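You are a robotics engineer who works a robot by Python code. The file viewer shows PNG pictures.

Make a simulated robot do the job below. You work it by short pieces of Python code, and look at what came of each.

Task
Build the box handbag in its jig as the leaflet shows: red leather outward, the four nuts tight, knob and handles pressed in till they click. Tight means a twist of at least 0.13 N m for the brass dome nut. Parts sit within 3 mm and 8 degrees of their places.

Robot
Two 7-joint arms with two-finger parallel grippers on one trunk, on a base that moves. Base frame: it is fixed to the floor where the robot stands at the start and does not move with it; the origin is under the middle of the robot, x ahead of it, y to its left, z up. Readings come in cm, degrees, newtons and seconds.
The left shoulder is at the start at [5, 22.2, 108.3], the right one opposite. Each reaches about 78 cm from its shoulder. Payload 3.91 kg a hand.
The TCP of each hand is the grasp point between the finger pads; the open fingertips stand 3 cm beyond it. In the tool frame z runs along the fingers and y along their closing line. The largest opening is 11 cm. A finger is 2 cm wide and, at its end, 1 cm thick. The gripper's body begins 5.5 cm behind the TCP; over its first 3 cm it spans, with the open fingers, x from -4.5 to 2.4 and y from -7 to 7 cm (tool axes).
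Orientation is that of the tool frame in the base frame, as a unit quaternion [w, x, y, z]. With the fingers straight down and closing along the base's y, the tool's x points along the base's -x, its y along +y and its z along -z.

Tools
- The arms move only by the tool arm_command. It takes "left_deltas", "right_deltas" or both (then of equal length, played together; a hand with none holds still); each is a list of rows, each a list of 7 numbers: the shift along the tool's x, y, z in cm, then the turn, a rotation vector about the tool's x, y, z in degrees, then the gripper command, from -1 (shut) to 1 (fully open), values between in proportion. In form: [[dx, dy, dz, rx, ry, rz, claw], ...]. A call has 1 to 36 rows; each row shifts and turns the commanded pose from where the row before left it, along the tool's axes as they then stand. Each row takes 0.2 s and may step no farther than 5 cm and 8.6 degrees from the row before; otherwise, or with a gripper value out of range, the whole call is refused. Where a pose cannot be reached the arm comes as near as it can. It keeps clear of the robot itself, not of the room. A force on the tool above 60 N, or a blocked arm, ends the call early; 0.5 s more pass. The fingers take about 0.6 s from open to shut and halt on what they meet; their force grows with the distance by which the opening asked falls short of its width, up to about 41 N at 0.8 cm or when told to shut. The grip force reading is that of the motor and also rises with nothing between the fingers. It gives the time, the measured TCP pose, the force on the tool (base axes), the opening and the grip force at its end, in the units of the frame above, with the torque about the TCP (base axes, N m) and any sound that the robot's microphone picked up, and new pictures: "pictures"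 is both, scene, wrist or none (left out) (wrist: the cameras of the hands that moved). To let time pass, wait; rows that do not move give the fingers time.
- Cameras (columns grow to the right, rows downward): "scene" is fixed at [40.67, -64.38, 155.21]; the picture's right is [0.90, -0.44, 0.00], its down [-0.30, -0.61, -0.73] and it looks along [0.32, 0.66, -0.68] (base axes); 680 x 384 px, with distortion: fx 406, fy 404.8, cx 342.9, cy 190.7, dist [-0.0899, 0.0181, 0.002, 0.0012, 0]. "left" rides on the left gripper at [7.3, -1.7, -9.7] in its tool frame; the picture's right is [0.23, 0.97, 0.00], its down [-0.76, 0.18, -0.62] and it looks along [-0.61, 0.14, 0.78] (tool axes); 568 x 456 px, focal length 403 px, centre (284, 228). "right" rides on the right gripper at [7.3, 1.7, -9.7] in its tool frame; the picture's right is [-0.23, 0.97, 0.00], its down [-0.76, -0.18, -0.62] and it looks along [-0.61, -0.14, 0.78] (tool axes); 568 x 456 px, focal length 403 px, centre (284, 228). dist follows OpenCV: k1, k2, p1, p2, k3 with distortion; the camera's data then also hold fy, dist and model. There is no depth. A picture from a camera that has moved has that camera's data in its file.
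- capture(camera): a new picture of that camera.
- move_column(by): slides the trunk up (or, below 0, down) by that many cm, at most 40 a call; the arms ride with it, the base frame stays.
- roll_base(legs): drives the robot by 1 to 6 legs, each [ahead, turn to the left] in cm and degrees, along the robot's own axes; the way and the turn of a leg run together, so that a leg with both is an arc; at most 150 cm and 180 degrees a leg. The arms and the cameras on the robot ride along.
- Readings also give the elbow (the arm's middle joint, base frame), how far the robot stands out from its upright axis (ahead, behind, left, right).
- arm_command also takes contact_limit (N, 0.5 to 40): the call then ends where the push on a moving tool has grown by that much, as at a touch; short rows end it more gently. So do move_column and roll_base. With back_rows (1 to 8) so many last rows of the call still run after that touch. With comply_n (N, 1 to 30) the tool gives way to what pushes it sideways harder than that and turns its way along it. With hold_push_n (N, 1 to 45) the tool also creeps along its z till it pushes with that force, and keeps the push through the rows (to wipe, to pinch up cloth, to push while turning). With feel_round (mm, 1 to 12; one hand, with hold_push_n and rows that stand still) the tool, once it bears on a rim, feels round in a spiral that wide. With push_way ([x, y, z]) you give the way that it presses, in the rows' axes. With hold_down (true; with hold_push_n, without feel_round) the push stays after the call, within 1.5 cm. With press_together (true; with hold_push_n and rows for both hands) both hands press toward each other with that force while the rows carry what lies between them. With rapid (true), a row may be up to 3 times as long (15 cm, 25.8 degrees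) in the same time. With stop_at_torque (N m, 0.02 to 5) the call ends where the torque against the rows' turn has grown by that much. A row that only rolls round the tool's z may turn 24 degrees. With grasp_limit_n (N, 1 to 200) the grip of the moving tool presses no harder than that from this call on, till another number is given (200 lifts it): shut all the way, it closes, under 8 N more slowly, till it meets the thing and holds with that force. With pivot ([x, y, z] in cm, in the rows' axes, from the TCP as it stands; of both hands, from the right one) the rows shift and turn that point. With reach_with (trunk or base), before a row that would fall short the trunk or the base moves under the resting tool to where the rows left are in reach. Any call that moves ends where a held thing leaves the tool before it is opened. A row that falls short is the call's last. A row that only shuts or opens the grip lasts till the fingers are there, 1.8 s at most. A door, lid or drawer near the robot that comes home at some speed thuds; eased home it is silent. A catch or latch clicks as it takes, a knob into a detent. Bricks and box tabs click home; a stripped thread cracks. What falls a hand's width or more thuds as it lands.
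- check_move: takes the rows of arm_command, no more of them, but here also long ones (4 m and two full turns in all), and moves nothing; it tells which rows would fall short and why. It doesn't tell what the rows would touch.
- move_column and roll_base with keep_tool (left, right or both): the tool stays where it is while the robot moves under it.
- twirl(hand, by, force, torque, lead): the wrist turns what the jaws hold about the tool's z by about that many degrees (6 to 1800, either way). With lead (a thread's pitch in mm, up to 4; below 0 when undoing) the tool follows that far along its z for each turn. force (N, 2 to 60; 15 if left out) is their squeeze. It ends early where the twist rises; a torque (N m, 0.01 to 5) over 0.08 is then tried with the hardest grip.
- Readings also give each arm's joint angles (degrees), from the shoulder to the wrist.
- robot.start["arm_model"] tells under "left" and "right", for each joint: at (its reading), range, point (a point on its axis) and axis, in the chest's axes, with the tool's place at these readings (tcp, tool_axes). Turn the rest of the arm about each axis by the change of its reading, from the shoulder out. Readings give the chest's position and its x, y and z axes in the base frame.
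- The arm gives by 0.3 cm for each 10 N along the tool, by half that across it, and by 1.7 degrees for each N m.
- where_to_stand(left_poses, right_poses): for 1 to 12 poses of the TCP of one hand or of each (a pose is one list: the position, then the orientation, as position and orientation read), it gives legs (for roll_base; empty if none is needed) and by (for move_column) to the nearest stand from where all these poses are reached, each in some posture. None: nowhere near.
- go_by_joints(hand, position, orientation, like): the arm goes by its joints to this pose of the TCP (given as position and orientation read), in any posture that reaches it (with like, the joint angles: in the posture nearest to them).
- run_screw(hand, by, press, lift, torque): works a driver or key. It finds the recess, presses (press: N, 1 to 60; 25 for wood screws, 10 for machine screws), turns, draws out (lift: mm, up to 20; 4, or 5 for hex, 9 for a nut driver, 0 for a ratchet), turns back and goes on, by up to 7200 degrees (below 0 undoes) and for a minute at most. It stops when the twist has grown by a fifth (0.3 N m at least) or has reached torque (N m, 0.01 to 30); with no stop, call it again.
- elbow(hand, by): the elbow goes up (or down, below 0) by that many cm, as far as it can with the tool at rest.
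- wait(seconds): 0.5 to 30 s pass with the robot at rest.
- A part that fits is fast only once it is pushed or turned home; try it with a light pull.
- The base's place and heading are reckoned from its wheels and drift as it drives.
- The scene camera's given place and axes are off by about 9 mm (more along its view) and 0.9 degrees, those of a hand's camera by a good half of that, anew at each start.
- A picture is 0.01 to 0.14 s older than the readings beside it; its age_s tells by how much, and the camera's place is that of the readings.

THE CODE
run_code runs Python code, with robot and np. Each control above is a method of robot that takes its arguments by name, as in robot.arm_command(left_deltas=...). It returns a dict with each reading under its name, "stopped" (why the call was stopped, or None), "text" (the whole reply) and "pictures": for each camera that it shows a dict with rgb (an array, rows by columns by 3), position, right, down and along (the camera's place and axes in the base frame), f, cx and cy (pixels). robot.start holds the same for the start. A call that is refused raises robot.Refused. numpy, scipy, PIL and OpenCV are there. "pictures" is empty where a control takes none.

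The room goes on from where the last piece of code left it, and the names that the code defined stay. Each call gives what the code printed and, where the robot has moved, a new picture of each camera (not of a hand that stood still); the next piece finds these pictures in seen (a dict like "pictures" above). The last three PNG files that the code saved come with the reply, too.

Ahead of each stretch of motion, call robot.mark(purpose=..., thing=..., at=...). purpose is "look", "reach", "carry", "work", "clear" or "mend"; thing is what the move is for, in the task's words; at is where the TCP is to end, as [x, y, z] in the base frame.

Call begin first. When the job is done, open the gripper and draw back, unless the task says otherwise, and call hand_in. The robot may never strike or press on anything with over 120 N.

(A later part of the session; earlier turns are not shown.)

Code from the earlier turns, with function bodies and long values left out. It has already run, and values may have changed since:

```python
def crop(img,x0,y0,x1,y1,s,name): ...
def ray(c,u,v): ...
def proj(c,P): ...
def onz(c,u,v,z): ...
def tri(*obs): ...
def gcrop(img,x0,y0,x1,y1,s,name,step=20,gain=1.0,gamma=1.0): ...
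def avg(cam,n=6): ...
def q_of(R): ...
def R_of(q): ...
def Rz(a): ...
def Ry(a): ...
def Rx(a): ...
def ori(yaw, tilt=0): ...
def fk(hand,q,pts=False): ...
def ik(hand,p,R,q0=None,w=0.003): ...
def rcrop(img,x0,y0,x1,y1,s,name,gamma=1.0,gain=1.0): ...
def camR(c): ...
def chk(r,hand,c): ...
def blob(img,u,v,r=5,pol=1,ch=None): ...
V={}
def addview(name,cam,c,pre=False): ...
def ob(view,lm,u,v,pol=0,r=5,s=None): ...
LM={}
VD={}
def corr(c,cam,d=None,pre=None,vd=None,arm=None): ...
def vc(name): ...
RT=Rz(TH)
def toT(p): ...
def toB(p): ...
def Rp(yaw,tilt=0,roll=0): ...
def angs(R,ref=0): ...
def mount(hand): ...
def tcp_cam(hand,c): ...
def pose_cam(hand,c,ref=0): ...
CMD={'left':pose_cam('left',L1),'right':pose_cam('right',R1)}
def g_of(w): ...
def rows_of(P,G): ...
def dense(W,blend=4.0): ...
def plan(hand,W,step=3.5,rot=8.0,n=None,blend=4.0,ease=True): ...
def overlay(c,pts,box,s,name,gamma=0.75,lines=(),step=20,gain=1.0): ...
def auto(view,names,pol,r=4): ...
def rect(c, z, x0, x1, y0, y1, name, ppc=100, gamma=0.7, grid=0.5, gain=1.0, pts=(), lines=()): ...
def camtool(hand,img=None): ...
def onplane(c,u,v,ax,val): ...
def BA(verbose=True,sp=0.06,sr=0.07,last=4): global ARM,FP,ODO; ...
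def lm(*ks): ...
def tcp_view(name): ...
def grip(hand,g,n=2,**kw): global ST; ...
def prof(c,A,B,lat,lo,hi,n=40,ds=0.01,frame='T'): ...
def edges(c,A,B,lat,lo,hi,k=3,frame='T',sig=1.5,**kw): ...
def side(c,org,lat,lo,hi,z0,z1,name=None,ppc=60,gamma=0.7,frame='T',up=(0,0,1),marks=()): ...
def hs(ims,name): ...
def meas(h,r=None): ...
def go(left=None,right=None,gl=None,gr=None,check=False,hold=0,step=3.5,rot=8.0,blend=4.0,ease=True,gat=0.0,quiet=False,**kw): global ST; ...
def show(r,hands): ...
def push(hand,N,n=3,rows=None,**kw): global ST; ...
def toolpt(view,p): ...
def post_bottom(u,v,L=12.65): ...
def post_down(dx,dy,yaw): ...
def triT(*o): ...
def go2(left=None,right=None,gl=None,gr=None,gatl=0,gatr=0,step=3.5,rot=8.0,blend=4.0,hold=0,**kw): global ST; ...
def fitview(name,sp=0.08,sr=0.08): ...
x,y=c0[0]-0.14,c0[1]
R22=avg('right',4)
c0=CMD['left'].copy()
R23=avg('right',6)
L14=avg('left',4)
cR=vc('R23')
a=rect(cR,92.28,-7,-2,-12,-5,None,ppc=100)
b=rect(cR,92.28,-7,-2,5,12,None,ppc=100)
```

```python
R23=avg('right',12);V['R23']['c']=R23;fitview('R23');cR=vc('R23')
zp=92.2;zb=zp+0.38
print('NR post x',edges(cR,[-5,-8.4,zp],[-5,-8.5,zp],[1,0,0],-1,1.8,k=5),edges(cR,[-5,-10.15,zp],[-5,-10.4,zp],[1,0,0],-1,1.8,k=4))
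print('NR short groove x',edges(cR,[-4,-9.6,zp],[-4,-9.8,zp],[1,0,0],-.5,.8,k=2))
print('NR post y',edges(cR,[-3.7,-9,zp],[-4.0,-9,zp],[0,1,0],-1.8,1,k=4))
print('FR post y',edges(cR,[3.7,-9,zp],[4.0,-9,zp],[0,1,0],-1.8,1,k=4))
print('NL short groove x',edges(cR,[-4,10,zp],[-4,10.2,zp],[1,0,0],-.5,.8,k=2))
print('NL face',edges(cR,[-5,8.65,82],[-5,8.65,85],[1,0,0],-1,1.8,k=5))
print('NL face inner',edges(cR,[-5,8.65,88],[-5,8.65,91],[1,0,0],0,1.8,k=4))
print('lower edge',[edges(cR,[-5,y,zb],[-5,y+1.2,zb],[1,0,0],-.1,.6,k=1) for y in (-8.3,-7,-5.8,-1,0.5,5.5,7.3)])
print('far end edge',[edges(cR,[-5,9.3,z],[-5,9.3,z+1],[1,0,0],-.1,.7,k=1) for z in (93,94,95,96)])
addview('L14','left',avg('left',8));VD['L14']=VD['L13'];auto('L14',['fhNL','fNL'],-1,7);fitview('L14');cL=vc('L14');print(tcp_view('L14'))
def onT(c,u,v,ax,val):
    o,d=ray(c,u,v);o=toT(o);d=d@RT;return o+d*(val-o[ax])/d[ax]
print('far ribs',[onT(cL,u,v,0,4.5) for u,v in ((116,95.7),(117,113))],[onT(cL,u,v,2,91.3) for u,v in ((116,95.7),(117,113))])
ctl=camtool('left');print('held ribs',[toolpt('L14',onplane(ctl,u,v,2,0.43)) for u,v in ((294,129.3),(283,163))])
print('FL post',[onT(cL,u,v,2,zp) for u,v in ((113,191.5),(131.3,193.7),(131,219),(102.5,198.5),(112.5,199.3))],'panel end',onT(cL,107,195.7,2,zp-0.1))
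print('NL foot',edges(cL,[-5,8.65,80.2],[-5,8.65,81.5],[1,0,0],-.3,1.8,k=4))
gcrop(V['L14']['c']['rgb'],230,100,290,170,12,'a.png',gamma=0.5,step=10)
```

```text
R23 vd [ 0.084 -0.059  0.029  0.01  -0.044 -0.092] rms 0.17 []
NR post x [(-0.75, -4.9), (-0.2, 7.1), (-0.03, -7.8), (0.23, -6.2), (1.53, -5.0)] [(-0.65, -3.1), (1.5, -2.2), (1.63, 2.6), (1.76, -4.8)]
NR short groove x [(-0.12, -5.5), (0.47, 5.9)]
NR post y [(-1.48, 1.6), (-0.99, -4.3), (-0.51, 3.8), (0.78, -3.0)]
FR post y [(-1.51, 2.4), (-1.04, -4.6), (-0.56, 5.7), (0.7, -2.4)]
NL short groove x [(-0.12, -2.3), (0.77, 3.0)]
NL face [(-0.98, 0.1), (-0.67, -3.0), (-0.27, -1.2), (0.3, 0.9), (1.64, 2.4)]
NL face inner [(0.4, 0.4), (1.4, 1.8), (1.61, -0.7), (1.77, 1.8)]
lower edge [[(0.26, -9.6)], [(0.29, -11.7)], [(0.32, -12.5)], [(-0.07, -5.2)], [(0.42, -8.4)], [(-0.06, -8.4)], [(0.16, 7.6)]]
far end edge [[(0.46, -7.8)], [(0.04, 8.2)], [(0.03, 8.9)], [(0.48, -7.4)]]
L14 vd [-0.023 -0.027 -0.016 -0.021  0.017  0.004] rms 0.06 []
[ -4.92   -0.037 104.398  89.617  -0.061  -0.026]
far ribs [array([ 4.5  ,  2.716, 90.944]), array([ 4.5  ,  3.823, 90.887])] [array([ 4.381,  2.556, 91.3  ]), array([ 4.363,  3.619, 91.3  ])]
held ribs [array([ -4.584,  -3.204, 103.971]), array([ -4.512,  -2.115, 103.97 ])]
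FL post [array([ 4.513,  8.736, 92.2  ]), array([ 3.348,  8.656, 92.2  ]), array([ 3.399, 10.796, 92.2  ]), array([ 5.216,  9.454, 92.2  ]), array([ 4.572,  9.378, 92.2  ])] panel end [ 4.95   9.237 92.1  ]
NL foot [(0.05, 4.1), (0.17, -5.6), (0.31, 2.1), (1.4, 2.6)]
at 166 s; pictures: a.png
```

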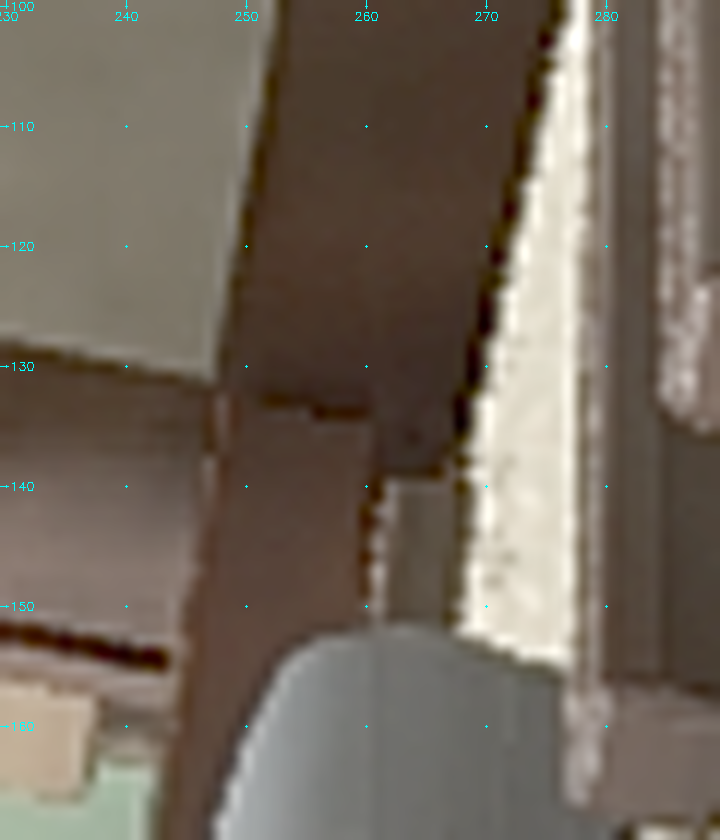

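```python
c0=CMD['left'].copy()
r=go(left=[[c0[0]-0.05,c0[1]-0.18,104.35,c0[3]+0.5,0,0]],step=0.2,rot=0.3,hold=1)
R24=avg('right',8);addview('R24','right',R24);VD['R24']=VD['R23'];auto('R24',['fNR','fhNR','fhNL','fNL'],-1,6);auto('R24',['jFR'],1,6);fitview('R24');cR=vc('R24')
zb=zp+0.23
print('NR post x',edges(cR,[-5,-8.4,zp],[-5,-8.5,zp],[1,0,0],0.8,1.8,k=1),edges(cR,[-4,-9.6,zp],[-4,-9.8,zp],[1,0,0],-.5,.8,k=2))
print('lower edge',[edges(cR,[-5,y,zb],[-5,y+1.2,zb],[1,0,0],-.1,.6,k=1) for y in (-8.3,-7,-5.8,0.5)])
print('far end edge',[edges(cR,[-5,9.3,z],[-5,9.3,z+1],[1,0,0],.15,.7,k=1) for z in (93,94,95,96)])
addview('L15','left',avg('left',6));VD['L15']=VD['L14'];auto('L15',['fhNL','fNL'],-1,7);fitview('L15');print(tcp_view('L15'))
```

```text
left cmd [ -4.97  -0.1  104.35  90.2    0.     0.  ] read [ -4.97  -0.09 104.26  90.09  -0.09  -0.08] F [ 0.2  0.8 -0.4] M [0.   0.   0.01] w 0.37 gf 41.1 q [112, 13, -94, 116, -70, 82, 10]
     cam [ -4.93  -0.11 104.45  90.12  -0.03   0.05]
  t 166.2 []
R24 vd [ 0.086 -0.058  0.029  0.011 -0.046 -0.083] rms 0.17 []
NR post x [(1.53, -5.0)] [(0.47, 6.0), (0.71, -5.5)]
lower edge [[(0.24, -9.9)], [(0.26, -11.3)], [(0.28, -12.5)], [(0.3, -8.5)]]
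far end edge [[(0.39, -10.7)], [(0.27, -6.6)], [(0.26, -8.1)], [(0.33, -5.0)]]
L15 vd [-0.042 -0.025 -0.033 -0.026  0.033  0.008] rms 0.05 []
[ -5.024  -0.197 104.414  90.125  -0.056   0.082]
at 166 s; pictures: scene
```

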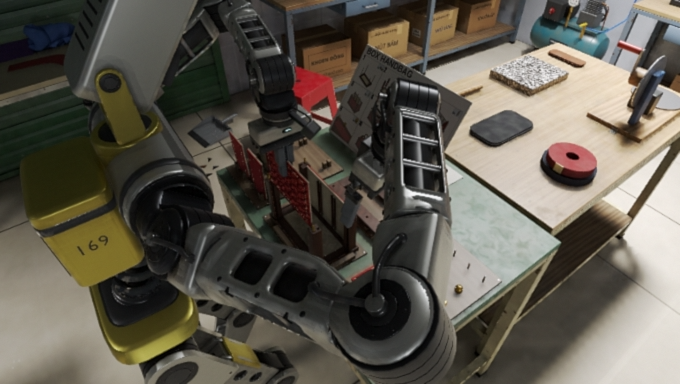

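```python
robot.mark(purpose="work",thing="second long red panel into the near grooves",at=toB([-4.95,-0.1,91.7]).round(1).tolist())
c0=CMD['left'].copy();x,y=c0[0]+0.05,c0[1]
r=go(left=[[x,y,104.15,c0[3]],[x,y,91.2,c0[3]]],step=1.0,blend=0.05,contact_limit=6)
R22=avg('right',4)
gcrop(R22['rgb'],170,20,380,320,4,'a.png',gamma=0.7,step=10)
```

```text
left cmd [ -4.92  -0.1  103.71  90.2    0.     0.  ] read [ -4.83  -0.02 103.66  90.09   0.17   0.15] F [-0.8  1.4  0.1] M [ 0.07  0.01 -0.01] w 0.37 gf 41.3 q [112, 13, -94, 116, -71, 82, 10]
     cam [ -4.9   -0.04 103.74  90.09   0.26   0.06]
  t 167.4 ["stopped in row 3 (left hand): the force on the tool changed by as much as was asked; the commanded pose now lies on the row's line, as far along as the tool got"]
at 167 s; pictures: scene, left, a.png
```

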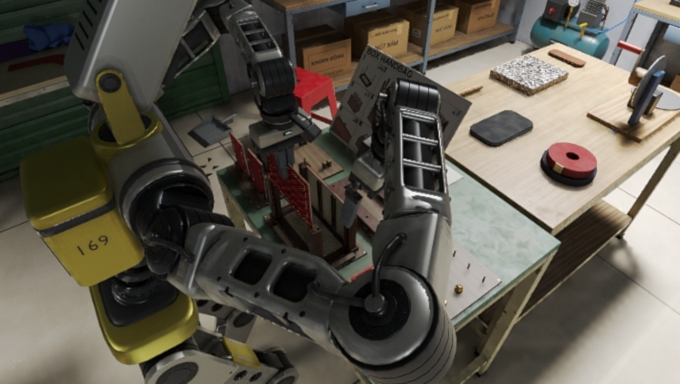

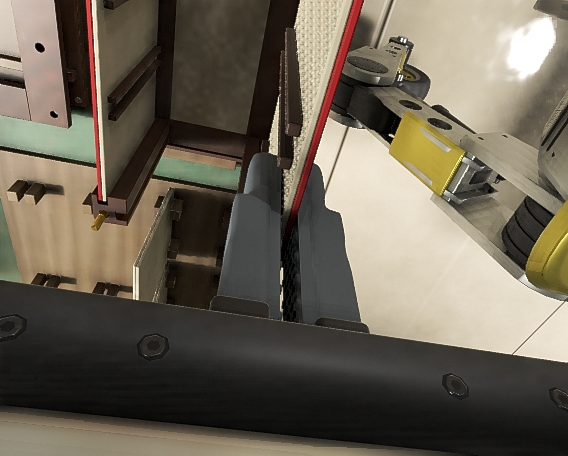

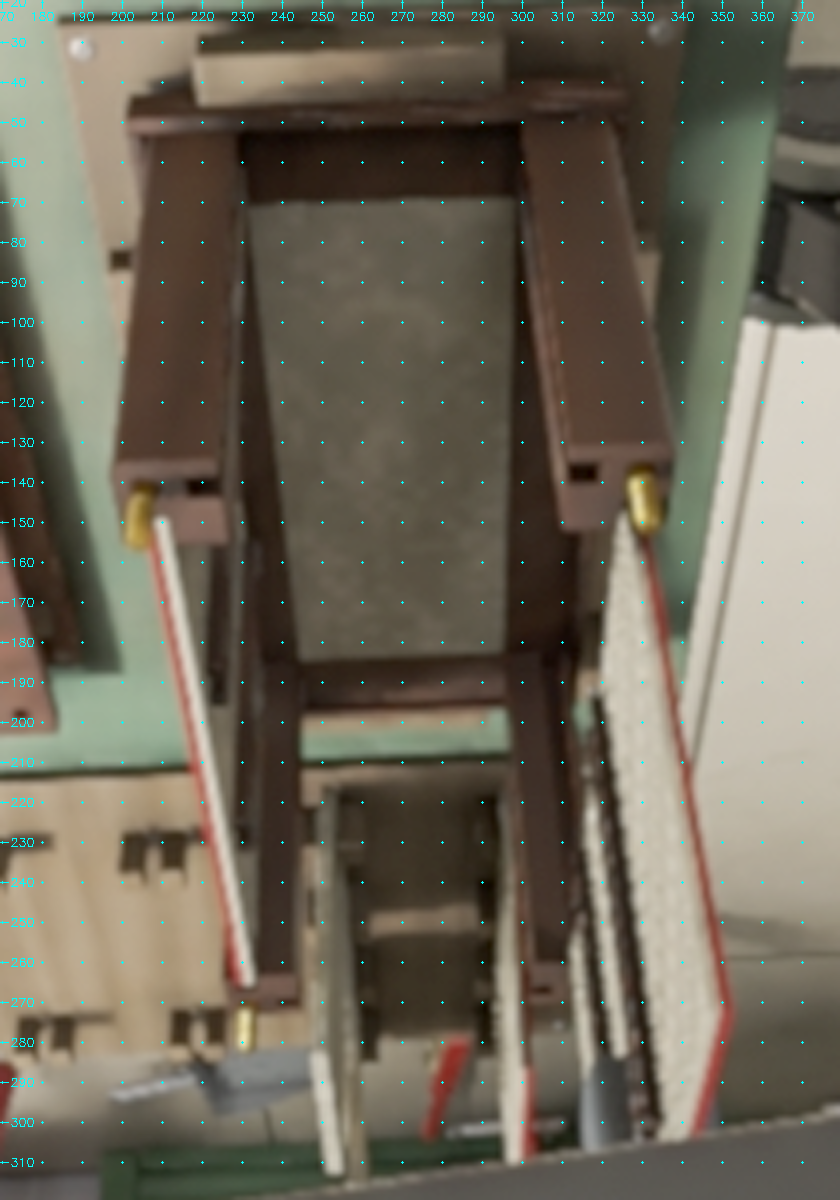

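```python
c0=CMD['left'].copy()
r=go(left=[[c0[0],c0[1],c0[2]-0.25,c0[3]]],step=0.1,hold=4)
```

```text
left cmd [ -4.92  -0.1  103.46  90.2    0.     0.  ] read [ -4.85  -0.18 103.47  90.09   0.32  -0.02] F [0.5 3.  0.4] M [ 0.18 -0.01  0.  ] w 0.37 gf 40.8 q [111, 12, -95, 116, -71, 82, 10]
     cam [ -4.99  -0.04 103.48  90.19   0.34   0.02]
  t 168.8 []
at 169 s; pictures: scene
```

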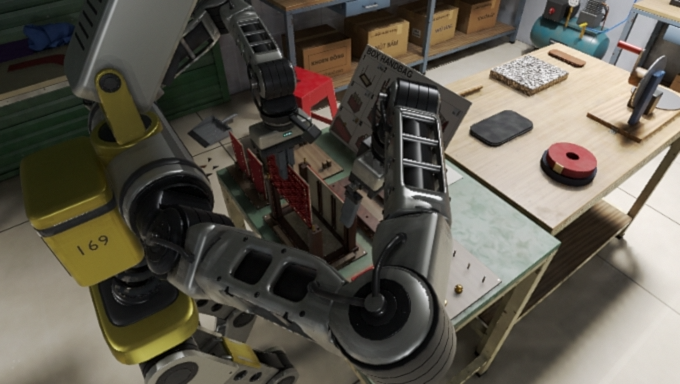

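```python
c0=CMD['left'].copy();x,y=c0[0],c0[1]+0.17
r=go(left=[[x,y,103.2,c0[3]],[x,y,91.2,c0[3]]],step=1.0,blend=0.1,contact_limit=9,hold=2)
R22=avg('right',4)
gcrop(R22['rgb'],170,20,380,320,4,'a.png',gamma=0.7,step=10)
```

```text
left cmd [-4.92  0.07 91.2  90.2   0.    0.  ] read [-4.85 -0.04 91.46 90.09  0.32 -0.02] F [ 0.3 -0.6  6.3] M [ 0.28 -0.04  0.04] w 0.37 gf 41.2 q [99, 9, -108, 117, -89, 72, 15]
     cam [-5.    0.04 91.48 90.14  0.33 -0.09]
  t 174.4 []
at 174 s; pictures: scene, left, a.png
```

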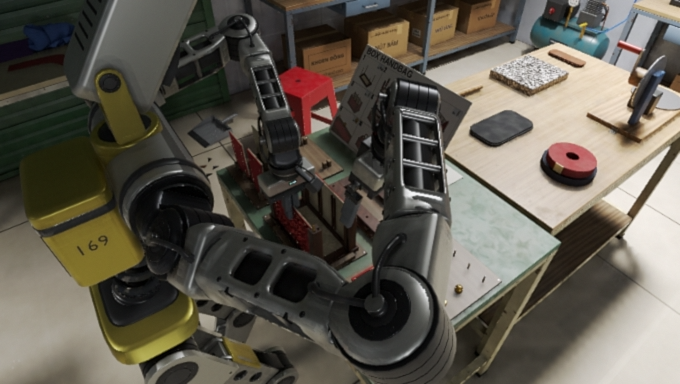

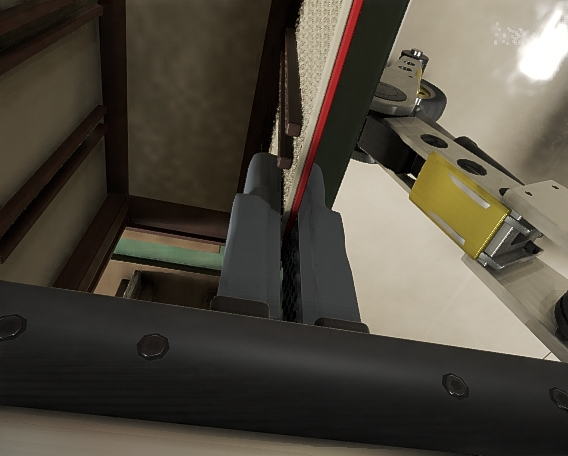

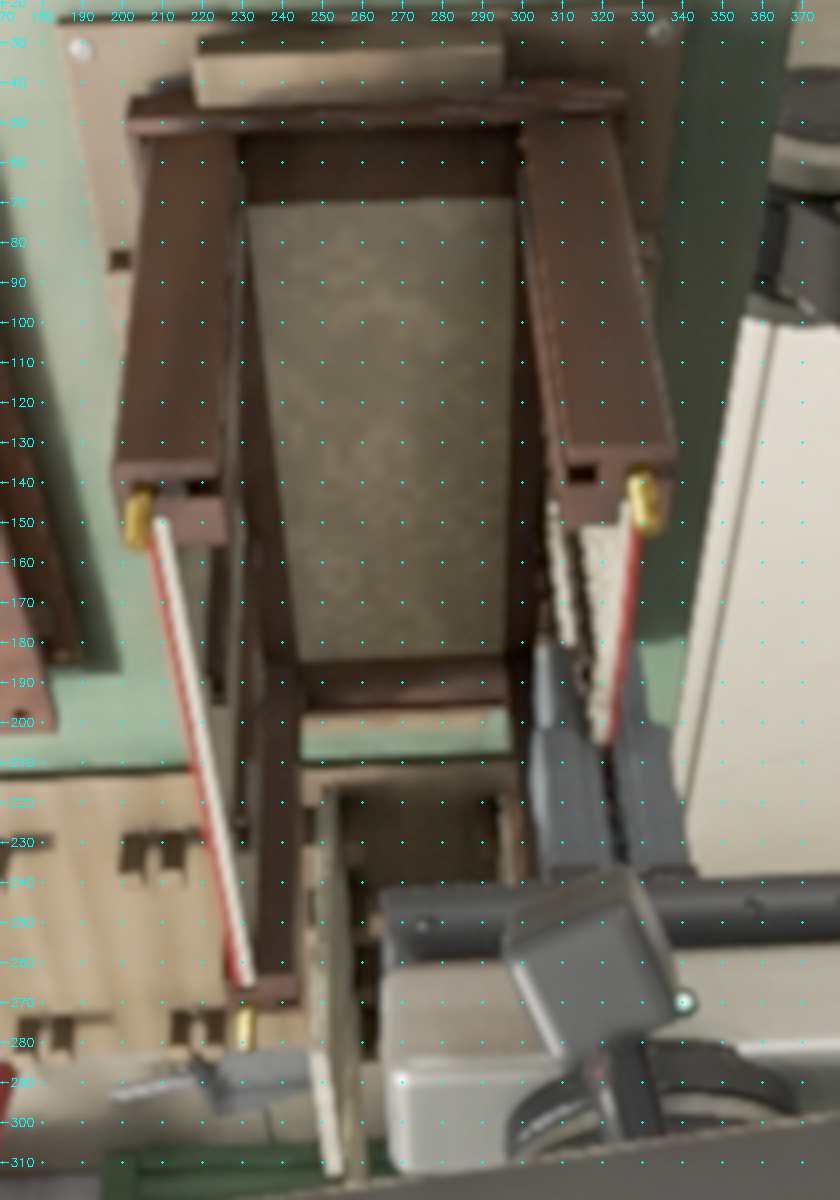

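```python
c7=vc('L7')
print([toT(onz(c7,u,v,91.06)).round(2) for u,v in ((106.5,36),(116.3,121))],[toT(onz(c7,u,v,91.06)).round(2) for u,v in ((96,2.5),)])
print([edges(c7,[-3.6,y,91.06],[-3.6,y+2,91.06],[1,0,0],-.8,.6,k=3) for y in (18.5,22.5)])
robot.mark(purpose="clear",thing="second long red panel",at=toB([-4.9,0,100]).round(1).tolist())
r=grip('left',g_of(3.5),1)
robot.mark(purpose="reach",thing="short red panel",at=toB([-3.7,21.2,91.2]).round(1).tolist())
c0=CMD['left'].copy()
W=[[c0[0],c0[1],100,90],[-3.7,21.2,100,90],[-3.7,21.2,91.3,90]]
PP=go(left=W,blend=3,check=True)
```

```text
[array([-3.64, 25.35, 91.06]), array([-3.66, 17.77, 91.06])] [array([-4.09, 27.59, 91.06])]
[[(-0.27, 6.9), (-0.14, -3.9), (-0.02, 24.7)], [(-0.3, -11.6), (-0.02, 28.0), (0.24, -3.8)]]
left cmd [-4.92  0.07 91.2  90.2   0.    0.  ] read [-4.86 -0.04 91.46 90.01  0.41  0.05] F [-0.   0.5 -0.2] M [-0.   -0.02  0.01] w 3.47 gf 0.1 q [99, 9, -108, 117, -89, 72, 15]
     cam [-5.    0.03 91.48 90.16  0.35 -0.08]
  t 175.4 []
rows 13 every row is in reach
at 175 s; pictures: scene, left
```

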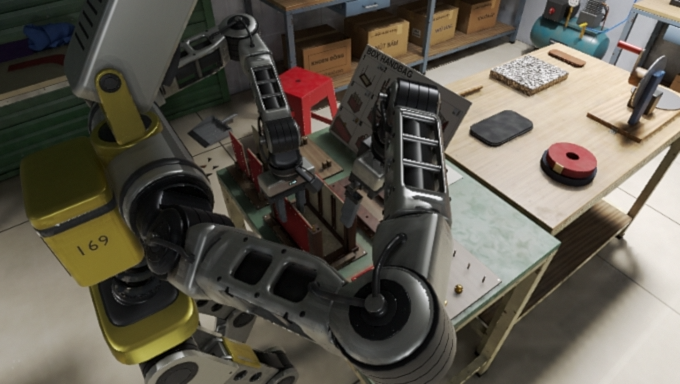

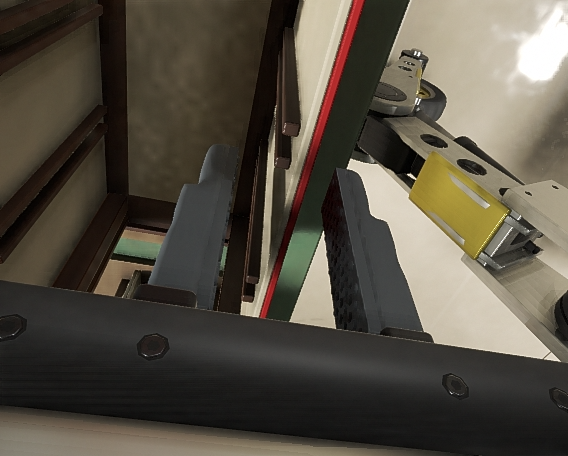

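```python
W=[[c0[0],c0[1],100.5,90],[-3.8,21.2,100.5,90],[-3.8,21.2,91.2,90]]
r=go(left=W,blend=3)
L16=avg('left',6);R25=avg('right',8);addview('R25','right',R25);VD['R25']=VD['R24'];auto('R25',['fNR','fhNR','fhNL','fNL'],-1,6);auto('R25',['jFR'],1,6);fitview('R25')
gcrop(L16['rgb'],200,0,400,320,3.5,'b.png',gamma=0.7,step=10)
gcrop(R25['rgb'],170,20,380,320,4,'a.png',gamma=0.7,step=10)
```

```text
left cmd [-3.8 21.2 91.2 90.   0.   0. ] read [-3.72 21.05 91.23 90.01  0.02  0.32] F [0.1 0.8 0.1] M [-0.03  0.   -0.02] w 3.47 gf 0.0 q [99, 58, -112, 135, -97, 76, -13]
     cam [-3.81 21.01 91.34 90.14  0.05  0.29]
  t 178.5 []
R25 vd [ 0.084 -0.062  0.032  0.011 -0.045 -0.1  ] rms 0.17 []
at 178 s; pictures: scene, left, b.png, a.png
```

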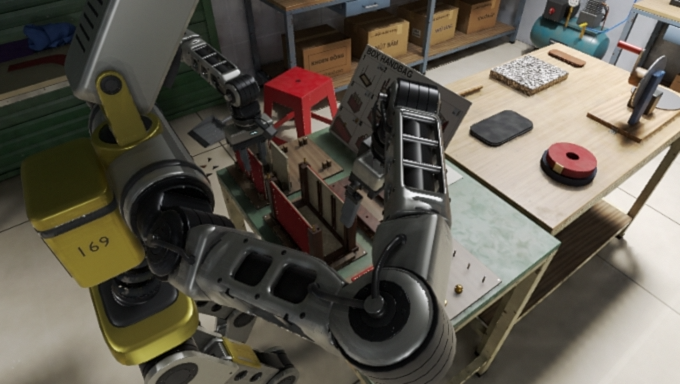

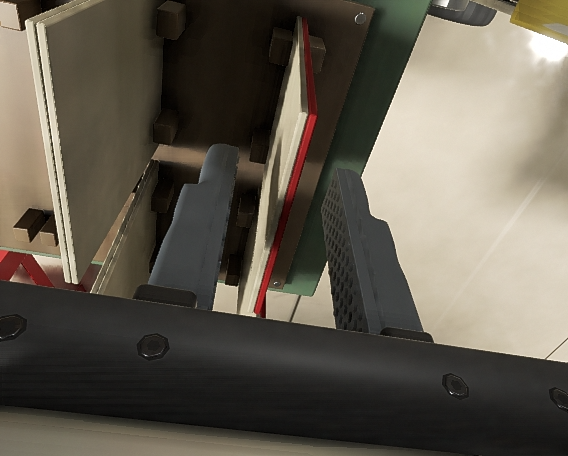

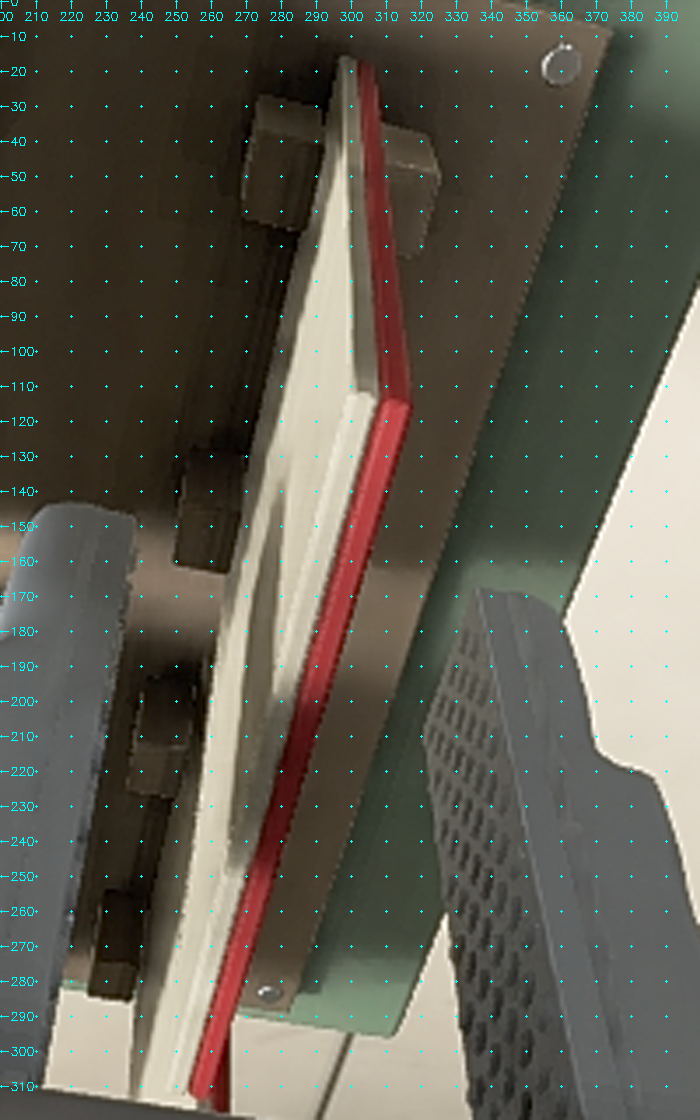

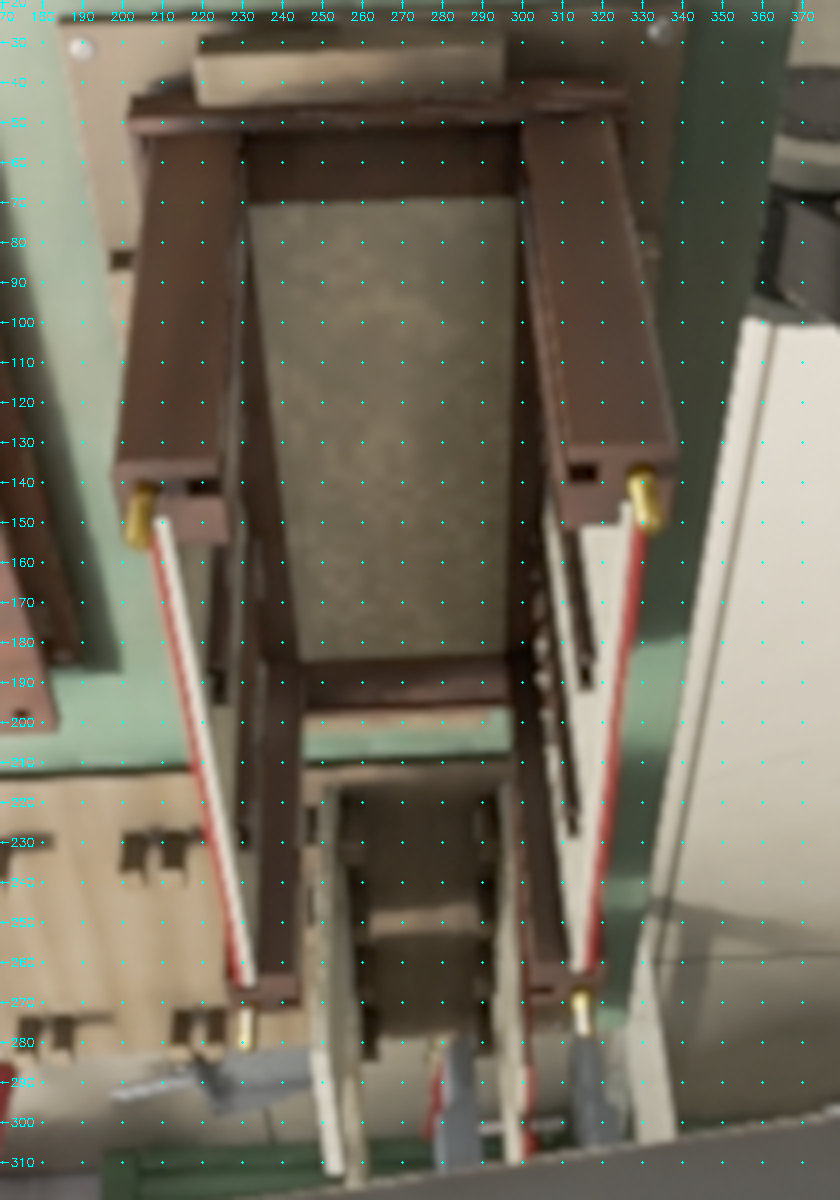

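```python
ctl=camtool('left')
for z in (0.1,0.3,0.5): 
    a=onplane(ctl,307.5,112.5,2,z);b=onplane(ctl,253.5,312.5,2,z);print(z,a,b,np.linalg.norm(a-b),(a+b)/2)
print([onplane(ctl,302,16.5,2,z) for z in (12.6,12.8)])
addview('L16','left',L16);ob('L16','rNR',360,18,s=0.5);ob('L16','rNL',276.5,283,s=0.5)
r=grip('left',-1,3)
robot.mark(purpose="carry",thing="short red panel to the left end",at=toB([0,10.15,92.2]).round(1).tolist())
c0=CMD['left'].copy()
W=[[c0[0],c0[1],108.5,90],[-0.2,10.15,108.5,0],[-0.2,10.15,106.3,0]]
r=go(left=W,blend=[3,1])
L17=avg('left');R26=avg('right');addview('R26','right',R26);VD['R26']=VD['R25']
auto('R26',['fNR','fhNR','fhNL','fNL'],-1,6);auto('R26',['jFR'],1,6);fitview('R26')
overlay(vc('R26'),LM,(210,230,340,320),8,'a.png',step=10)
overlay(corr(L17,'left'),LM,(100,0,450,320),3.5,'b.png',step=10)
```

```text
0.1 [ 3.839 -0.167  0.1  ] [-4.285 -0.143  0.1  ] 8.123868706129679 [-0.223 -0.155  0.1  ]
0.3 [ 3.762 -0.137  0.3  ] [-4.524 -0.113  0.3  ] 8.28559136800318 [-0.381 -0.125  0.3  ]
0.5 [ 3.684 -0.107  0.5  ] [-4.763 -0.082  0.5  ] 8.447314029876683 [-0.54  -0.095  0.5  ]
[array([ 3.8  ,  0.158, 12.6  ]), array([ 3.765,  0.175, 12.8  ])]
left cmd [-3.8 21.2 91.2 90.   0.   0. ] read [-3.74 21.07 91.23 89.93  0.03  0.48] F [-0.1 -0.4  0.3] M [-0.02  0.04  0.01] w 0.42 gf 40.7 q [99, 58, -112, 135, -97, 76, -13]
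     cam [-3.83 21.02 91.34 90.14  0.04  0.36]
  t 179.4 []
left cmd [ -0.2   10.15 106.3    0.     0.     0.  ] read [ -0.02  10.24 106.41  -0.19   0.09  -0.35] F [-0.2 -0.4 -0.1] M [-0.   -0.02  0.01] w 0.4 gf 40.9 q [107, 34, -88, 119, -72, 93, -95]
     cam [ -0.19  10.36 106.48  -0.12   0.    -0.21]
  t 183.5 []
R26 vd [ 0.084 -0.054  0.026  0.011 -0.041 -0.081] rms 0.21 []
at 183 s; pictures: scene, left, a.png, b.png
```

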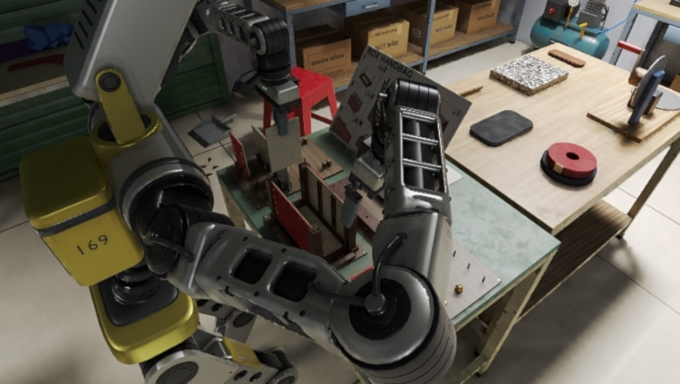

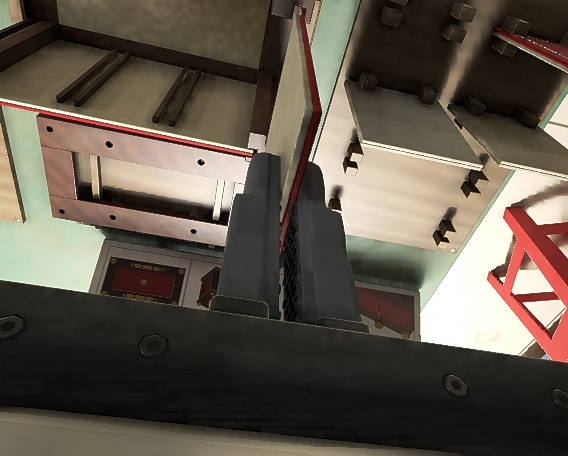

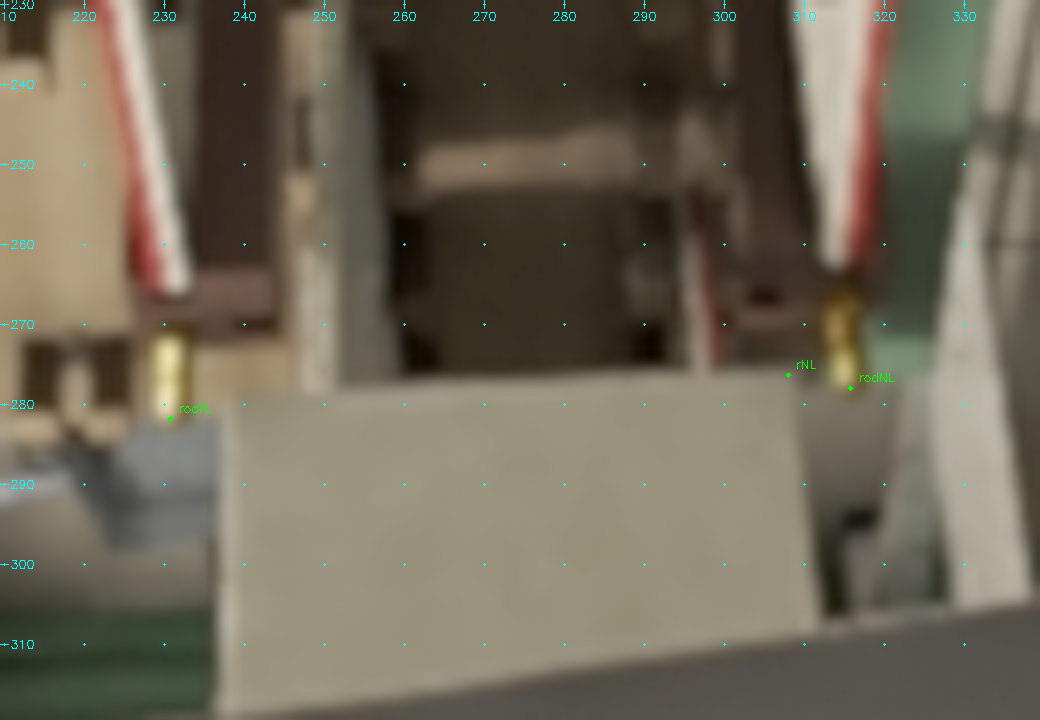

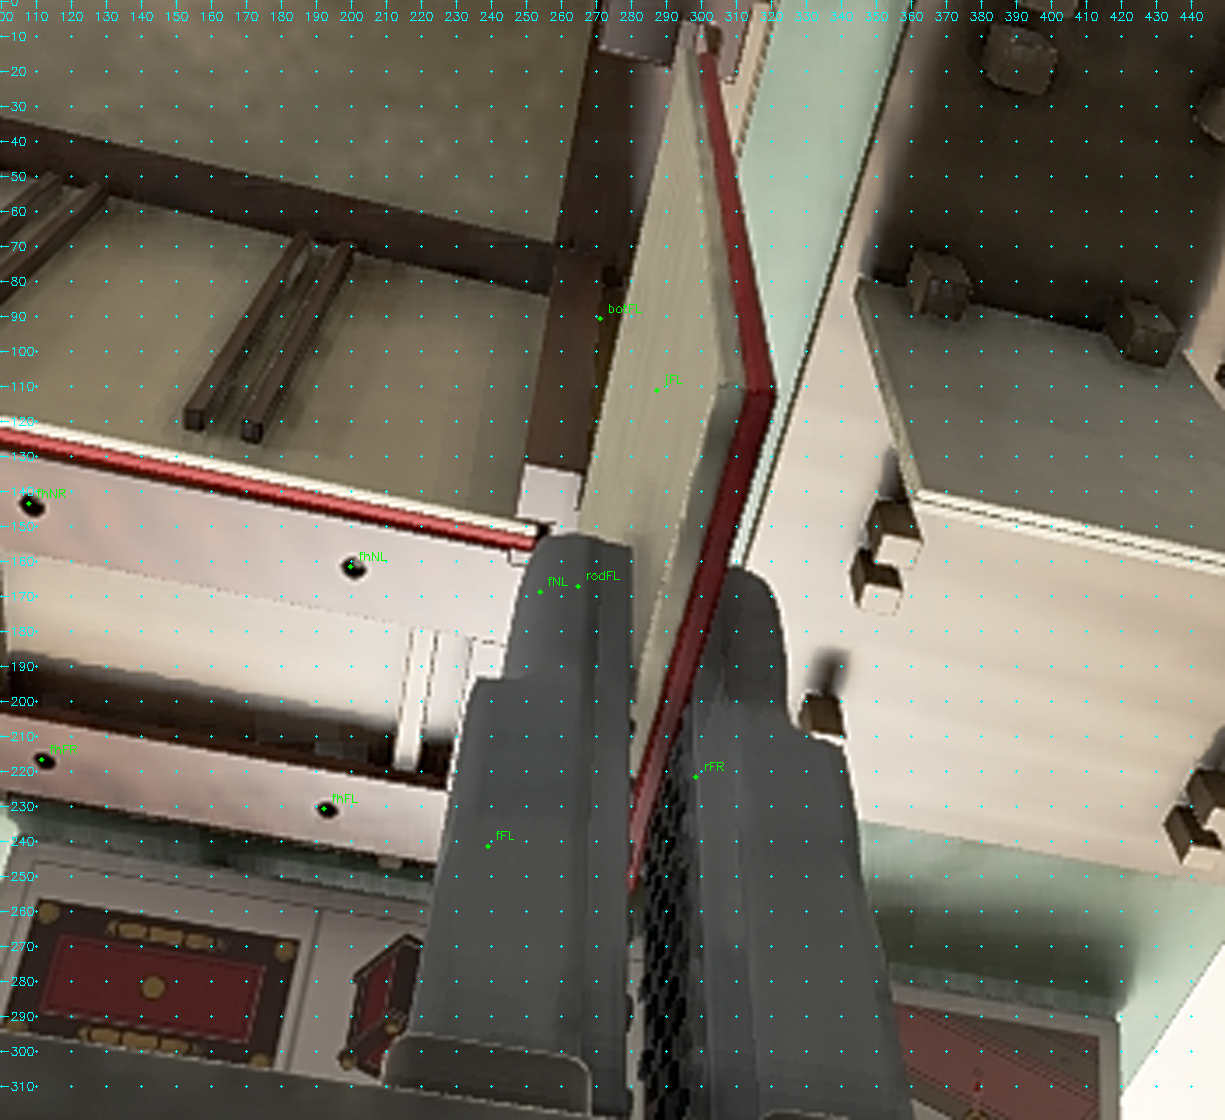

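```python
addview('L17','left',L17);auto('L17',['fhNL','fhNR','fhFL','fhFR','fNR','fFR'],-1,6);fitview('L17');cL=vc('L17');print(tcp_view('L17'))
zp=92.2;zb=106.45-12.55
print('NL top y',edges(cL,[-3.7,9,zp],[-4.0,9,zp],[0,1,0],-.8,1.2,k=3),'x',edges(cL,[-3.6,9,zp],[-3.6,9.5,zp],[1,0,0],-.5,.5,k=1))
print('FL top y',edges(cL,[3.7,9,zp],[4.2,9,zp],[0,1,0],-.8,1.2,k=3),'x',edges(cL,[3.5,9,zp],[3.5,9.5,zp],[1,0,0],-.5,.5,k=1))
print('panel lower edge y',[edges(cL,[x,10,zb],[x+1,10,zb],[0,1,0],-.5,.5,k=2) for x in (-3.3,-1,1,2.5)])
print('corner',toT(onz(cL,299.5,14,zb)),toT(onz(cL,312,111,106.45-0.25)))
cR=vc('R26')
print('R ends',edges(cR,[4.1,10,94.5],[4.1,10,96.5],[1,0,0],-.6,.6,k=2),edges(cR,[-4.1,10,94.5],[-4.1,10,96.5],[1,0,0],-.6,.6,k=2))
print('R rods',edges(cR,[5,10.15,92.7],[5,10.15,93.3],[1,0,0],-.6,.6,k=2),edges(cR,[-5,10.15,92.7],[-5,10.15,93.3],[1,0,0],-.6,.6,k=2))
print('R bottom z',edges(cR,[-2,10,94],[2,10,94],[0,0,1],-1,1,k=1))
rect(cL,zp,-6,6,7.5,12,'a.png',ppc=90)
```

```text
L17 vd [-0.023 -0.053 -0.008 -0.04   0.001 -0.043] rms 0.12 []
[ -0.255  10.233 106.477  -0.16   -0.002  -0.254]
NL top y [(-0.37, -12.3), (-0.17, 8.1), (0.95, 25.7)] x [(0.07, -15.9)]
FL top y [(-0.17, 30.9), (0.9, -29.7), (0.99, 25.3)] x [(-0.01, 32.1)]
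panel lower edge y [[(-0.07, 17.8), (0.0, -3.9)], [(-0.09, 30.4), (-0.01, -6.6)], [(-0.11, 29.4), (-0.02, -5.5)], [(-0.19, -21.1), (-0.11, 22.2)]]
corner [-4.141 10.195 93.9  ] [ -4.091  10.207 106.2  ]
R ends [(-0.11, 1.7), (0.13, -5.2)] [(-0.56, -0.2), (-0.03, 4.3)]
R rods [(-0.07, 9.5), (0.22, -7.2)] [(-0.01, 4.7), (0.27, -4.8)]
R bottom z [(-0.64, 5.3)]
at 183 s; pictures: a.png
```

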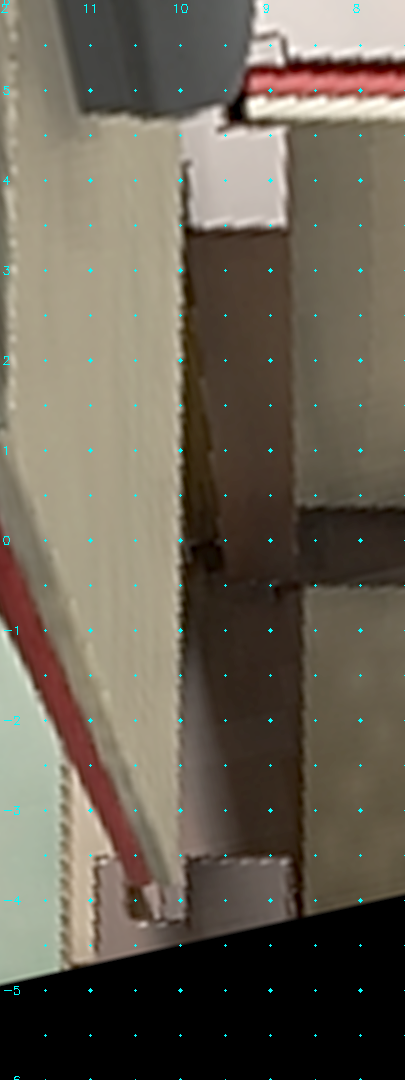

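```python
robot.mark(purpose="work",thing="short red panel into the left grooves",at=toB([-0.2,10.25,92.2]).round(1).tolist())
c0=CMD['left'].copy();x,y=c0[0]+0.03,c0[1]+0.09
r=go(left=[[x,y,105.3,0],[x,y,91.8,0]],step=1.0,blend=0.3,contact_limit=7,hold=2)
L18=avg('left',4);gcrop(L18['rgb'],200,0,400,250,4,'a.png',gamma=0.7,step=10)
```

```text
left cmd [-0.17 10.24 92.53  0.    0.    0.  ] read [-0.02 10.3  92.54 -0.08  0.1  -0.24] F [-1.7  0.4  0.1] M [ 0.05 -0.04  0.  ] w 0.4 gf 40.7 q [92, 34, -101, 122, -94, 81, -93]
     cam [-0.19 10.32 92.53 -0.1   0.03 -0.17]
  t 190.0 ["stopped in row 17 (left hand): the force on the tool changed by as much as was asked; the commanded pose now lies on the row's line, as far along as the tool got"]
at 190 s; pictures: scene, left, a.png
```

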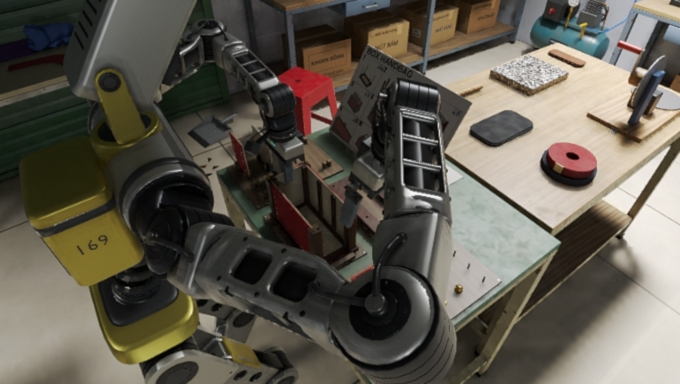

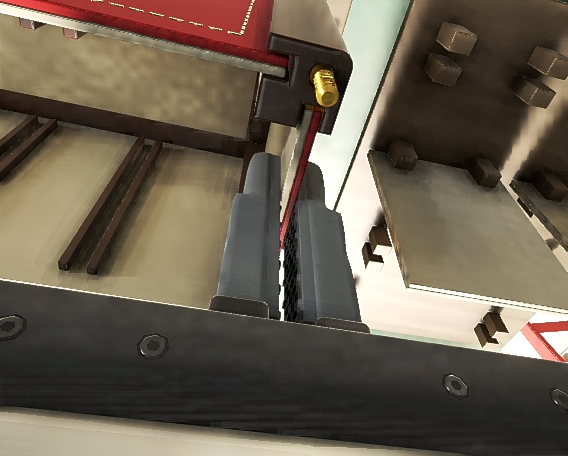

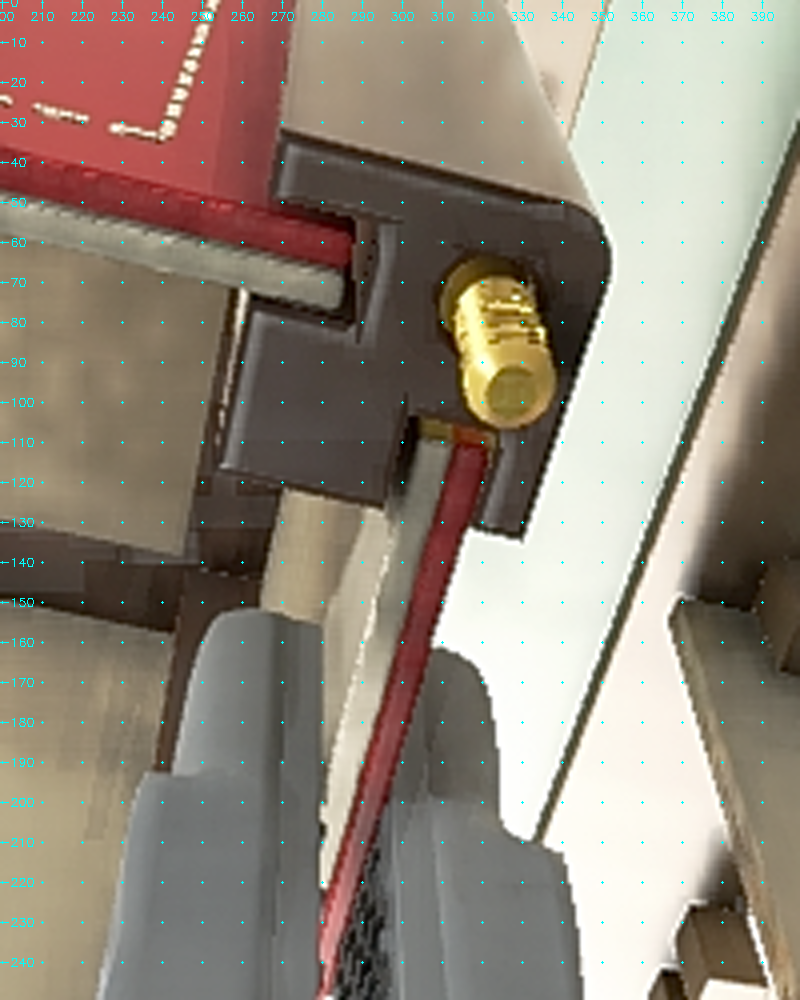

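```python
r=push('left',9,n=5)
L18=avg('left',4);gcrop(L18['rgb'],240,20,370,150,7,'a.png',gamma=0.7,step=10)
ctl=camtool('left')
for z in (0.1,0.25,0.4):
    P=[onplane(ctl,u,v,2,z) for u,v in ((269.5,32),(254,117),(330,134.3),(312,110.5))];print(z,np.round(P,2).tolist(),np.linalg.norm(P[0]-P[1]),np.linalg.norm(P[2]-P[1]))
```

```text
left cmd [-0.13 10.29 92.53 -0.08  0.07 -0.15] read [-0.01 10.27 92.53 -0.08  0.1  -0.24] F [-0.4  1.5  8. ] M [ 0.06 -0.01 -0.03] w 0.4 gf 41.0 q [92, 34, -101, 121, -94, 81, -93]
     cam [-0.19 10.3  92.52 -0.08  0.06 -0.11]
  t 191.2 []
  moved [ 0.   -0.02 -0.01  0.01  0.01  0.04]
0.1 [[5.51, -1.51, 0.1], [3.41, -1.5, 0.1], [3.38, 0.58, 0.1], [3.92, -0.07, 0.1]] 2.0925435200968043 2.0772008130093047
0.25 [[5.47, -1.51, 0.25], [3.35, -1.5, 0.25], [3.32, 0.61, 0.25], [3.86, -0.04, 0.25]] 2.1237858739922633 2.1082140953084325
0.4 [[5.44, -1.51, 0.4], [3.28, -1.49, 0.4], [3.25, 0.65, 0.4], [3.8, -0.02, 0.4]] 2.1550282278877226 2.13922737760756
at 191 s; pictures: scene, a.png
```

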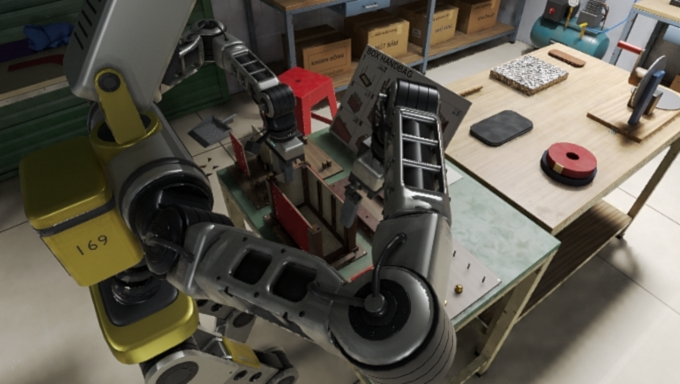

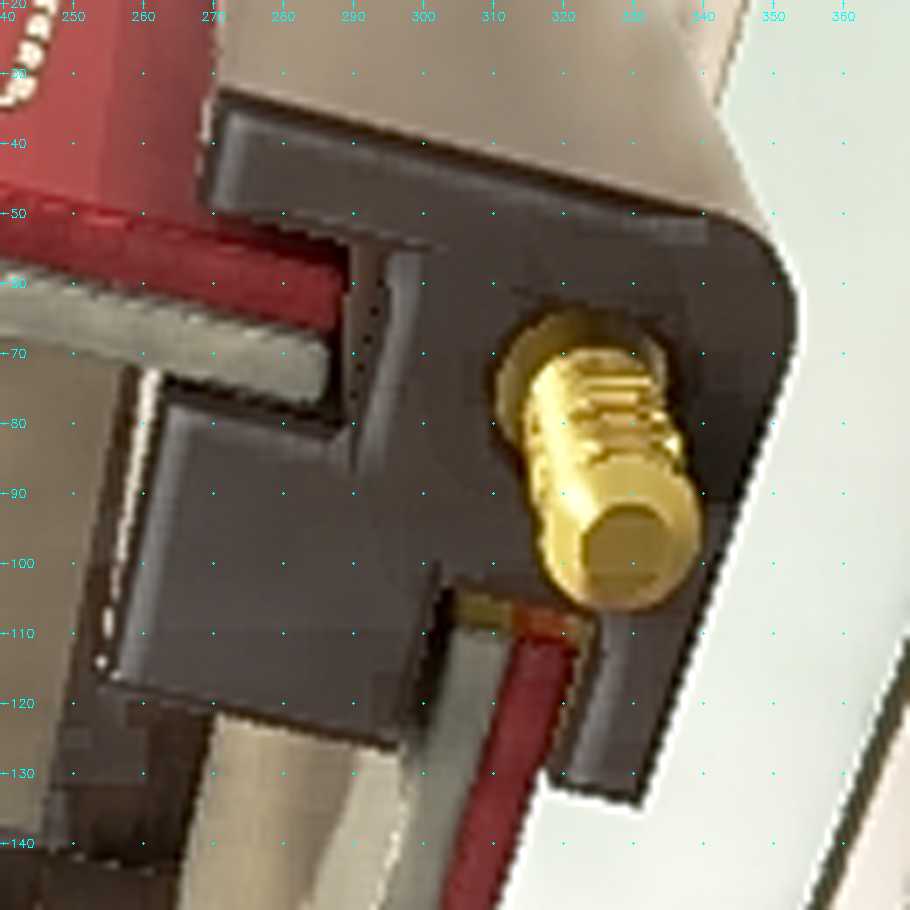

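```python
robot.mark(purpose="clear",thing="short red panel",at=toB([-0.1,10.3,100]).round(1).tolist())
r=grip('left',g_of(3.5),1)
robot.mark(purpose="reach",thing="second short red panel",at=toB([-3.9,31.6,91.2]).round(1).tolist())
c0=CMD['left'].copy()
W=[[c0[0],c0[1],100.5,0],[-3.92,31.62,100.5,90],[-3.92,31.62,91.2,90]];WR=[[0,-31,110,-257,15]]
r=go(left=W,right=WR,blend=3)
L19=avg('left',6);R27=avg('right',8);addview('R27','right',R27)
gcrop(L19['rgb'],200,0,400,320,3.5,'b.png',gamma=0.7,step=10)
overlay(vc('R27'),LM,(100,60,400,320),4,'a.png')
```

```text
left cmd [-0.13 10.29 92.53 -0.08  0.07 -0.15] read [-0.02 10.28 92.54 -0.08  0.1  -0.24] F [0.1 1.  0.1] M [-0.03  0.02  0.01] w 3.5 gf 0.0 q [92, 34, -101, 122, -94, 81, -93]
     cam [-0.2  10.31 92.53 -0.1   0.06 -0.13]
  t 192.2 []
left cmd [-3.92 31.62 91.2  90.    0.    0.  ] read [-3.76 31.5  90.76 89.6   0.02  0.32] F [ 0.9 -0.6 -0.6] M [-0.   -0.03 -0.01] w 3.5 gf 0.1 q [89, 81, -103, 132, -99, 80, -38]
     cam [-3.84 31.61 90.98 89.66 -0.08  0.22]
right cmd [   0.  -31.  110. -257.   15.    0.] read [  -0.06  -31.14  109.84 -257.29   15.02   -0.11] F [-0.1  0.3 -0.3] M [0.01 0.01 0.01] w 10.99 gf 0.0 q [136, 80, -115, 113, -61, 99, 114]
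     cam [  -0.12  -31.29  109.81 -257.31   15.     -0.14]
  t 196.2 []
at 196 s; pictures: scene, right, left, b.png, a.png
```

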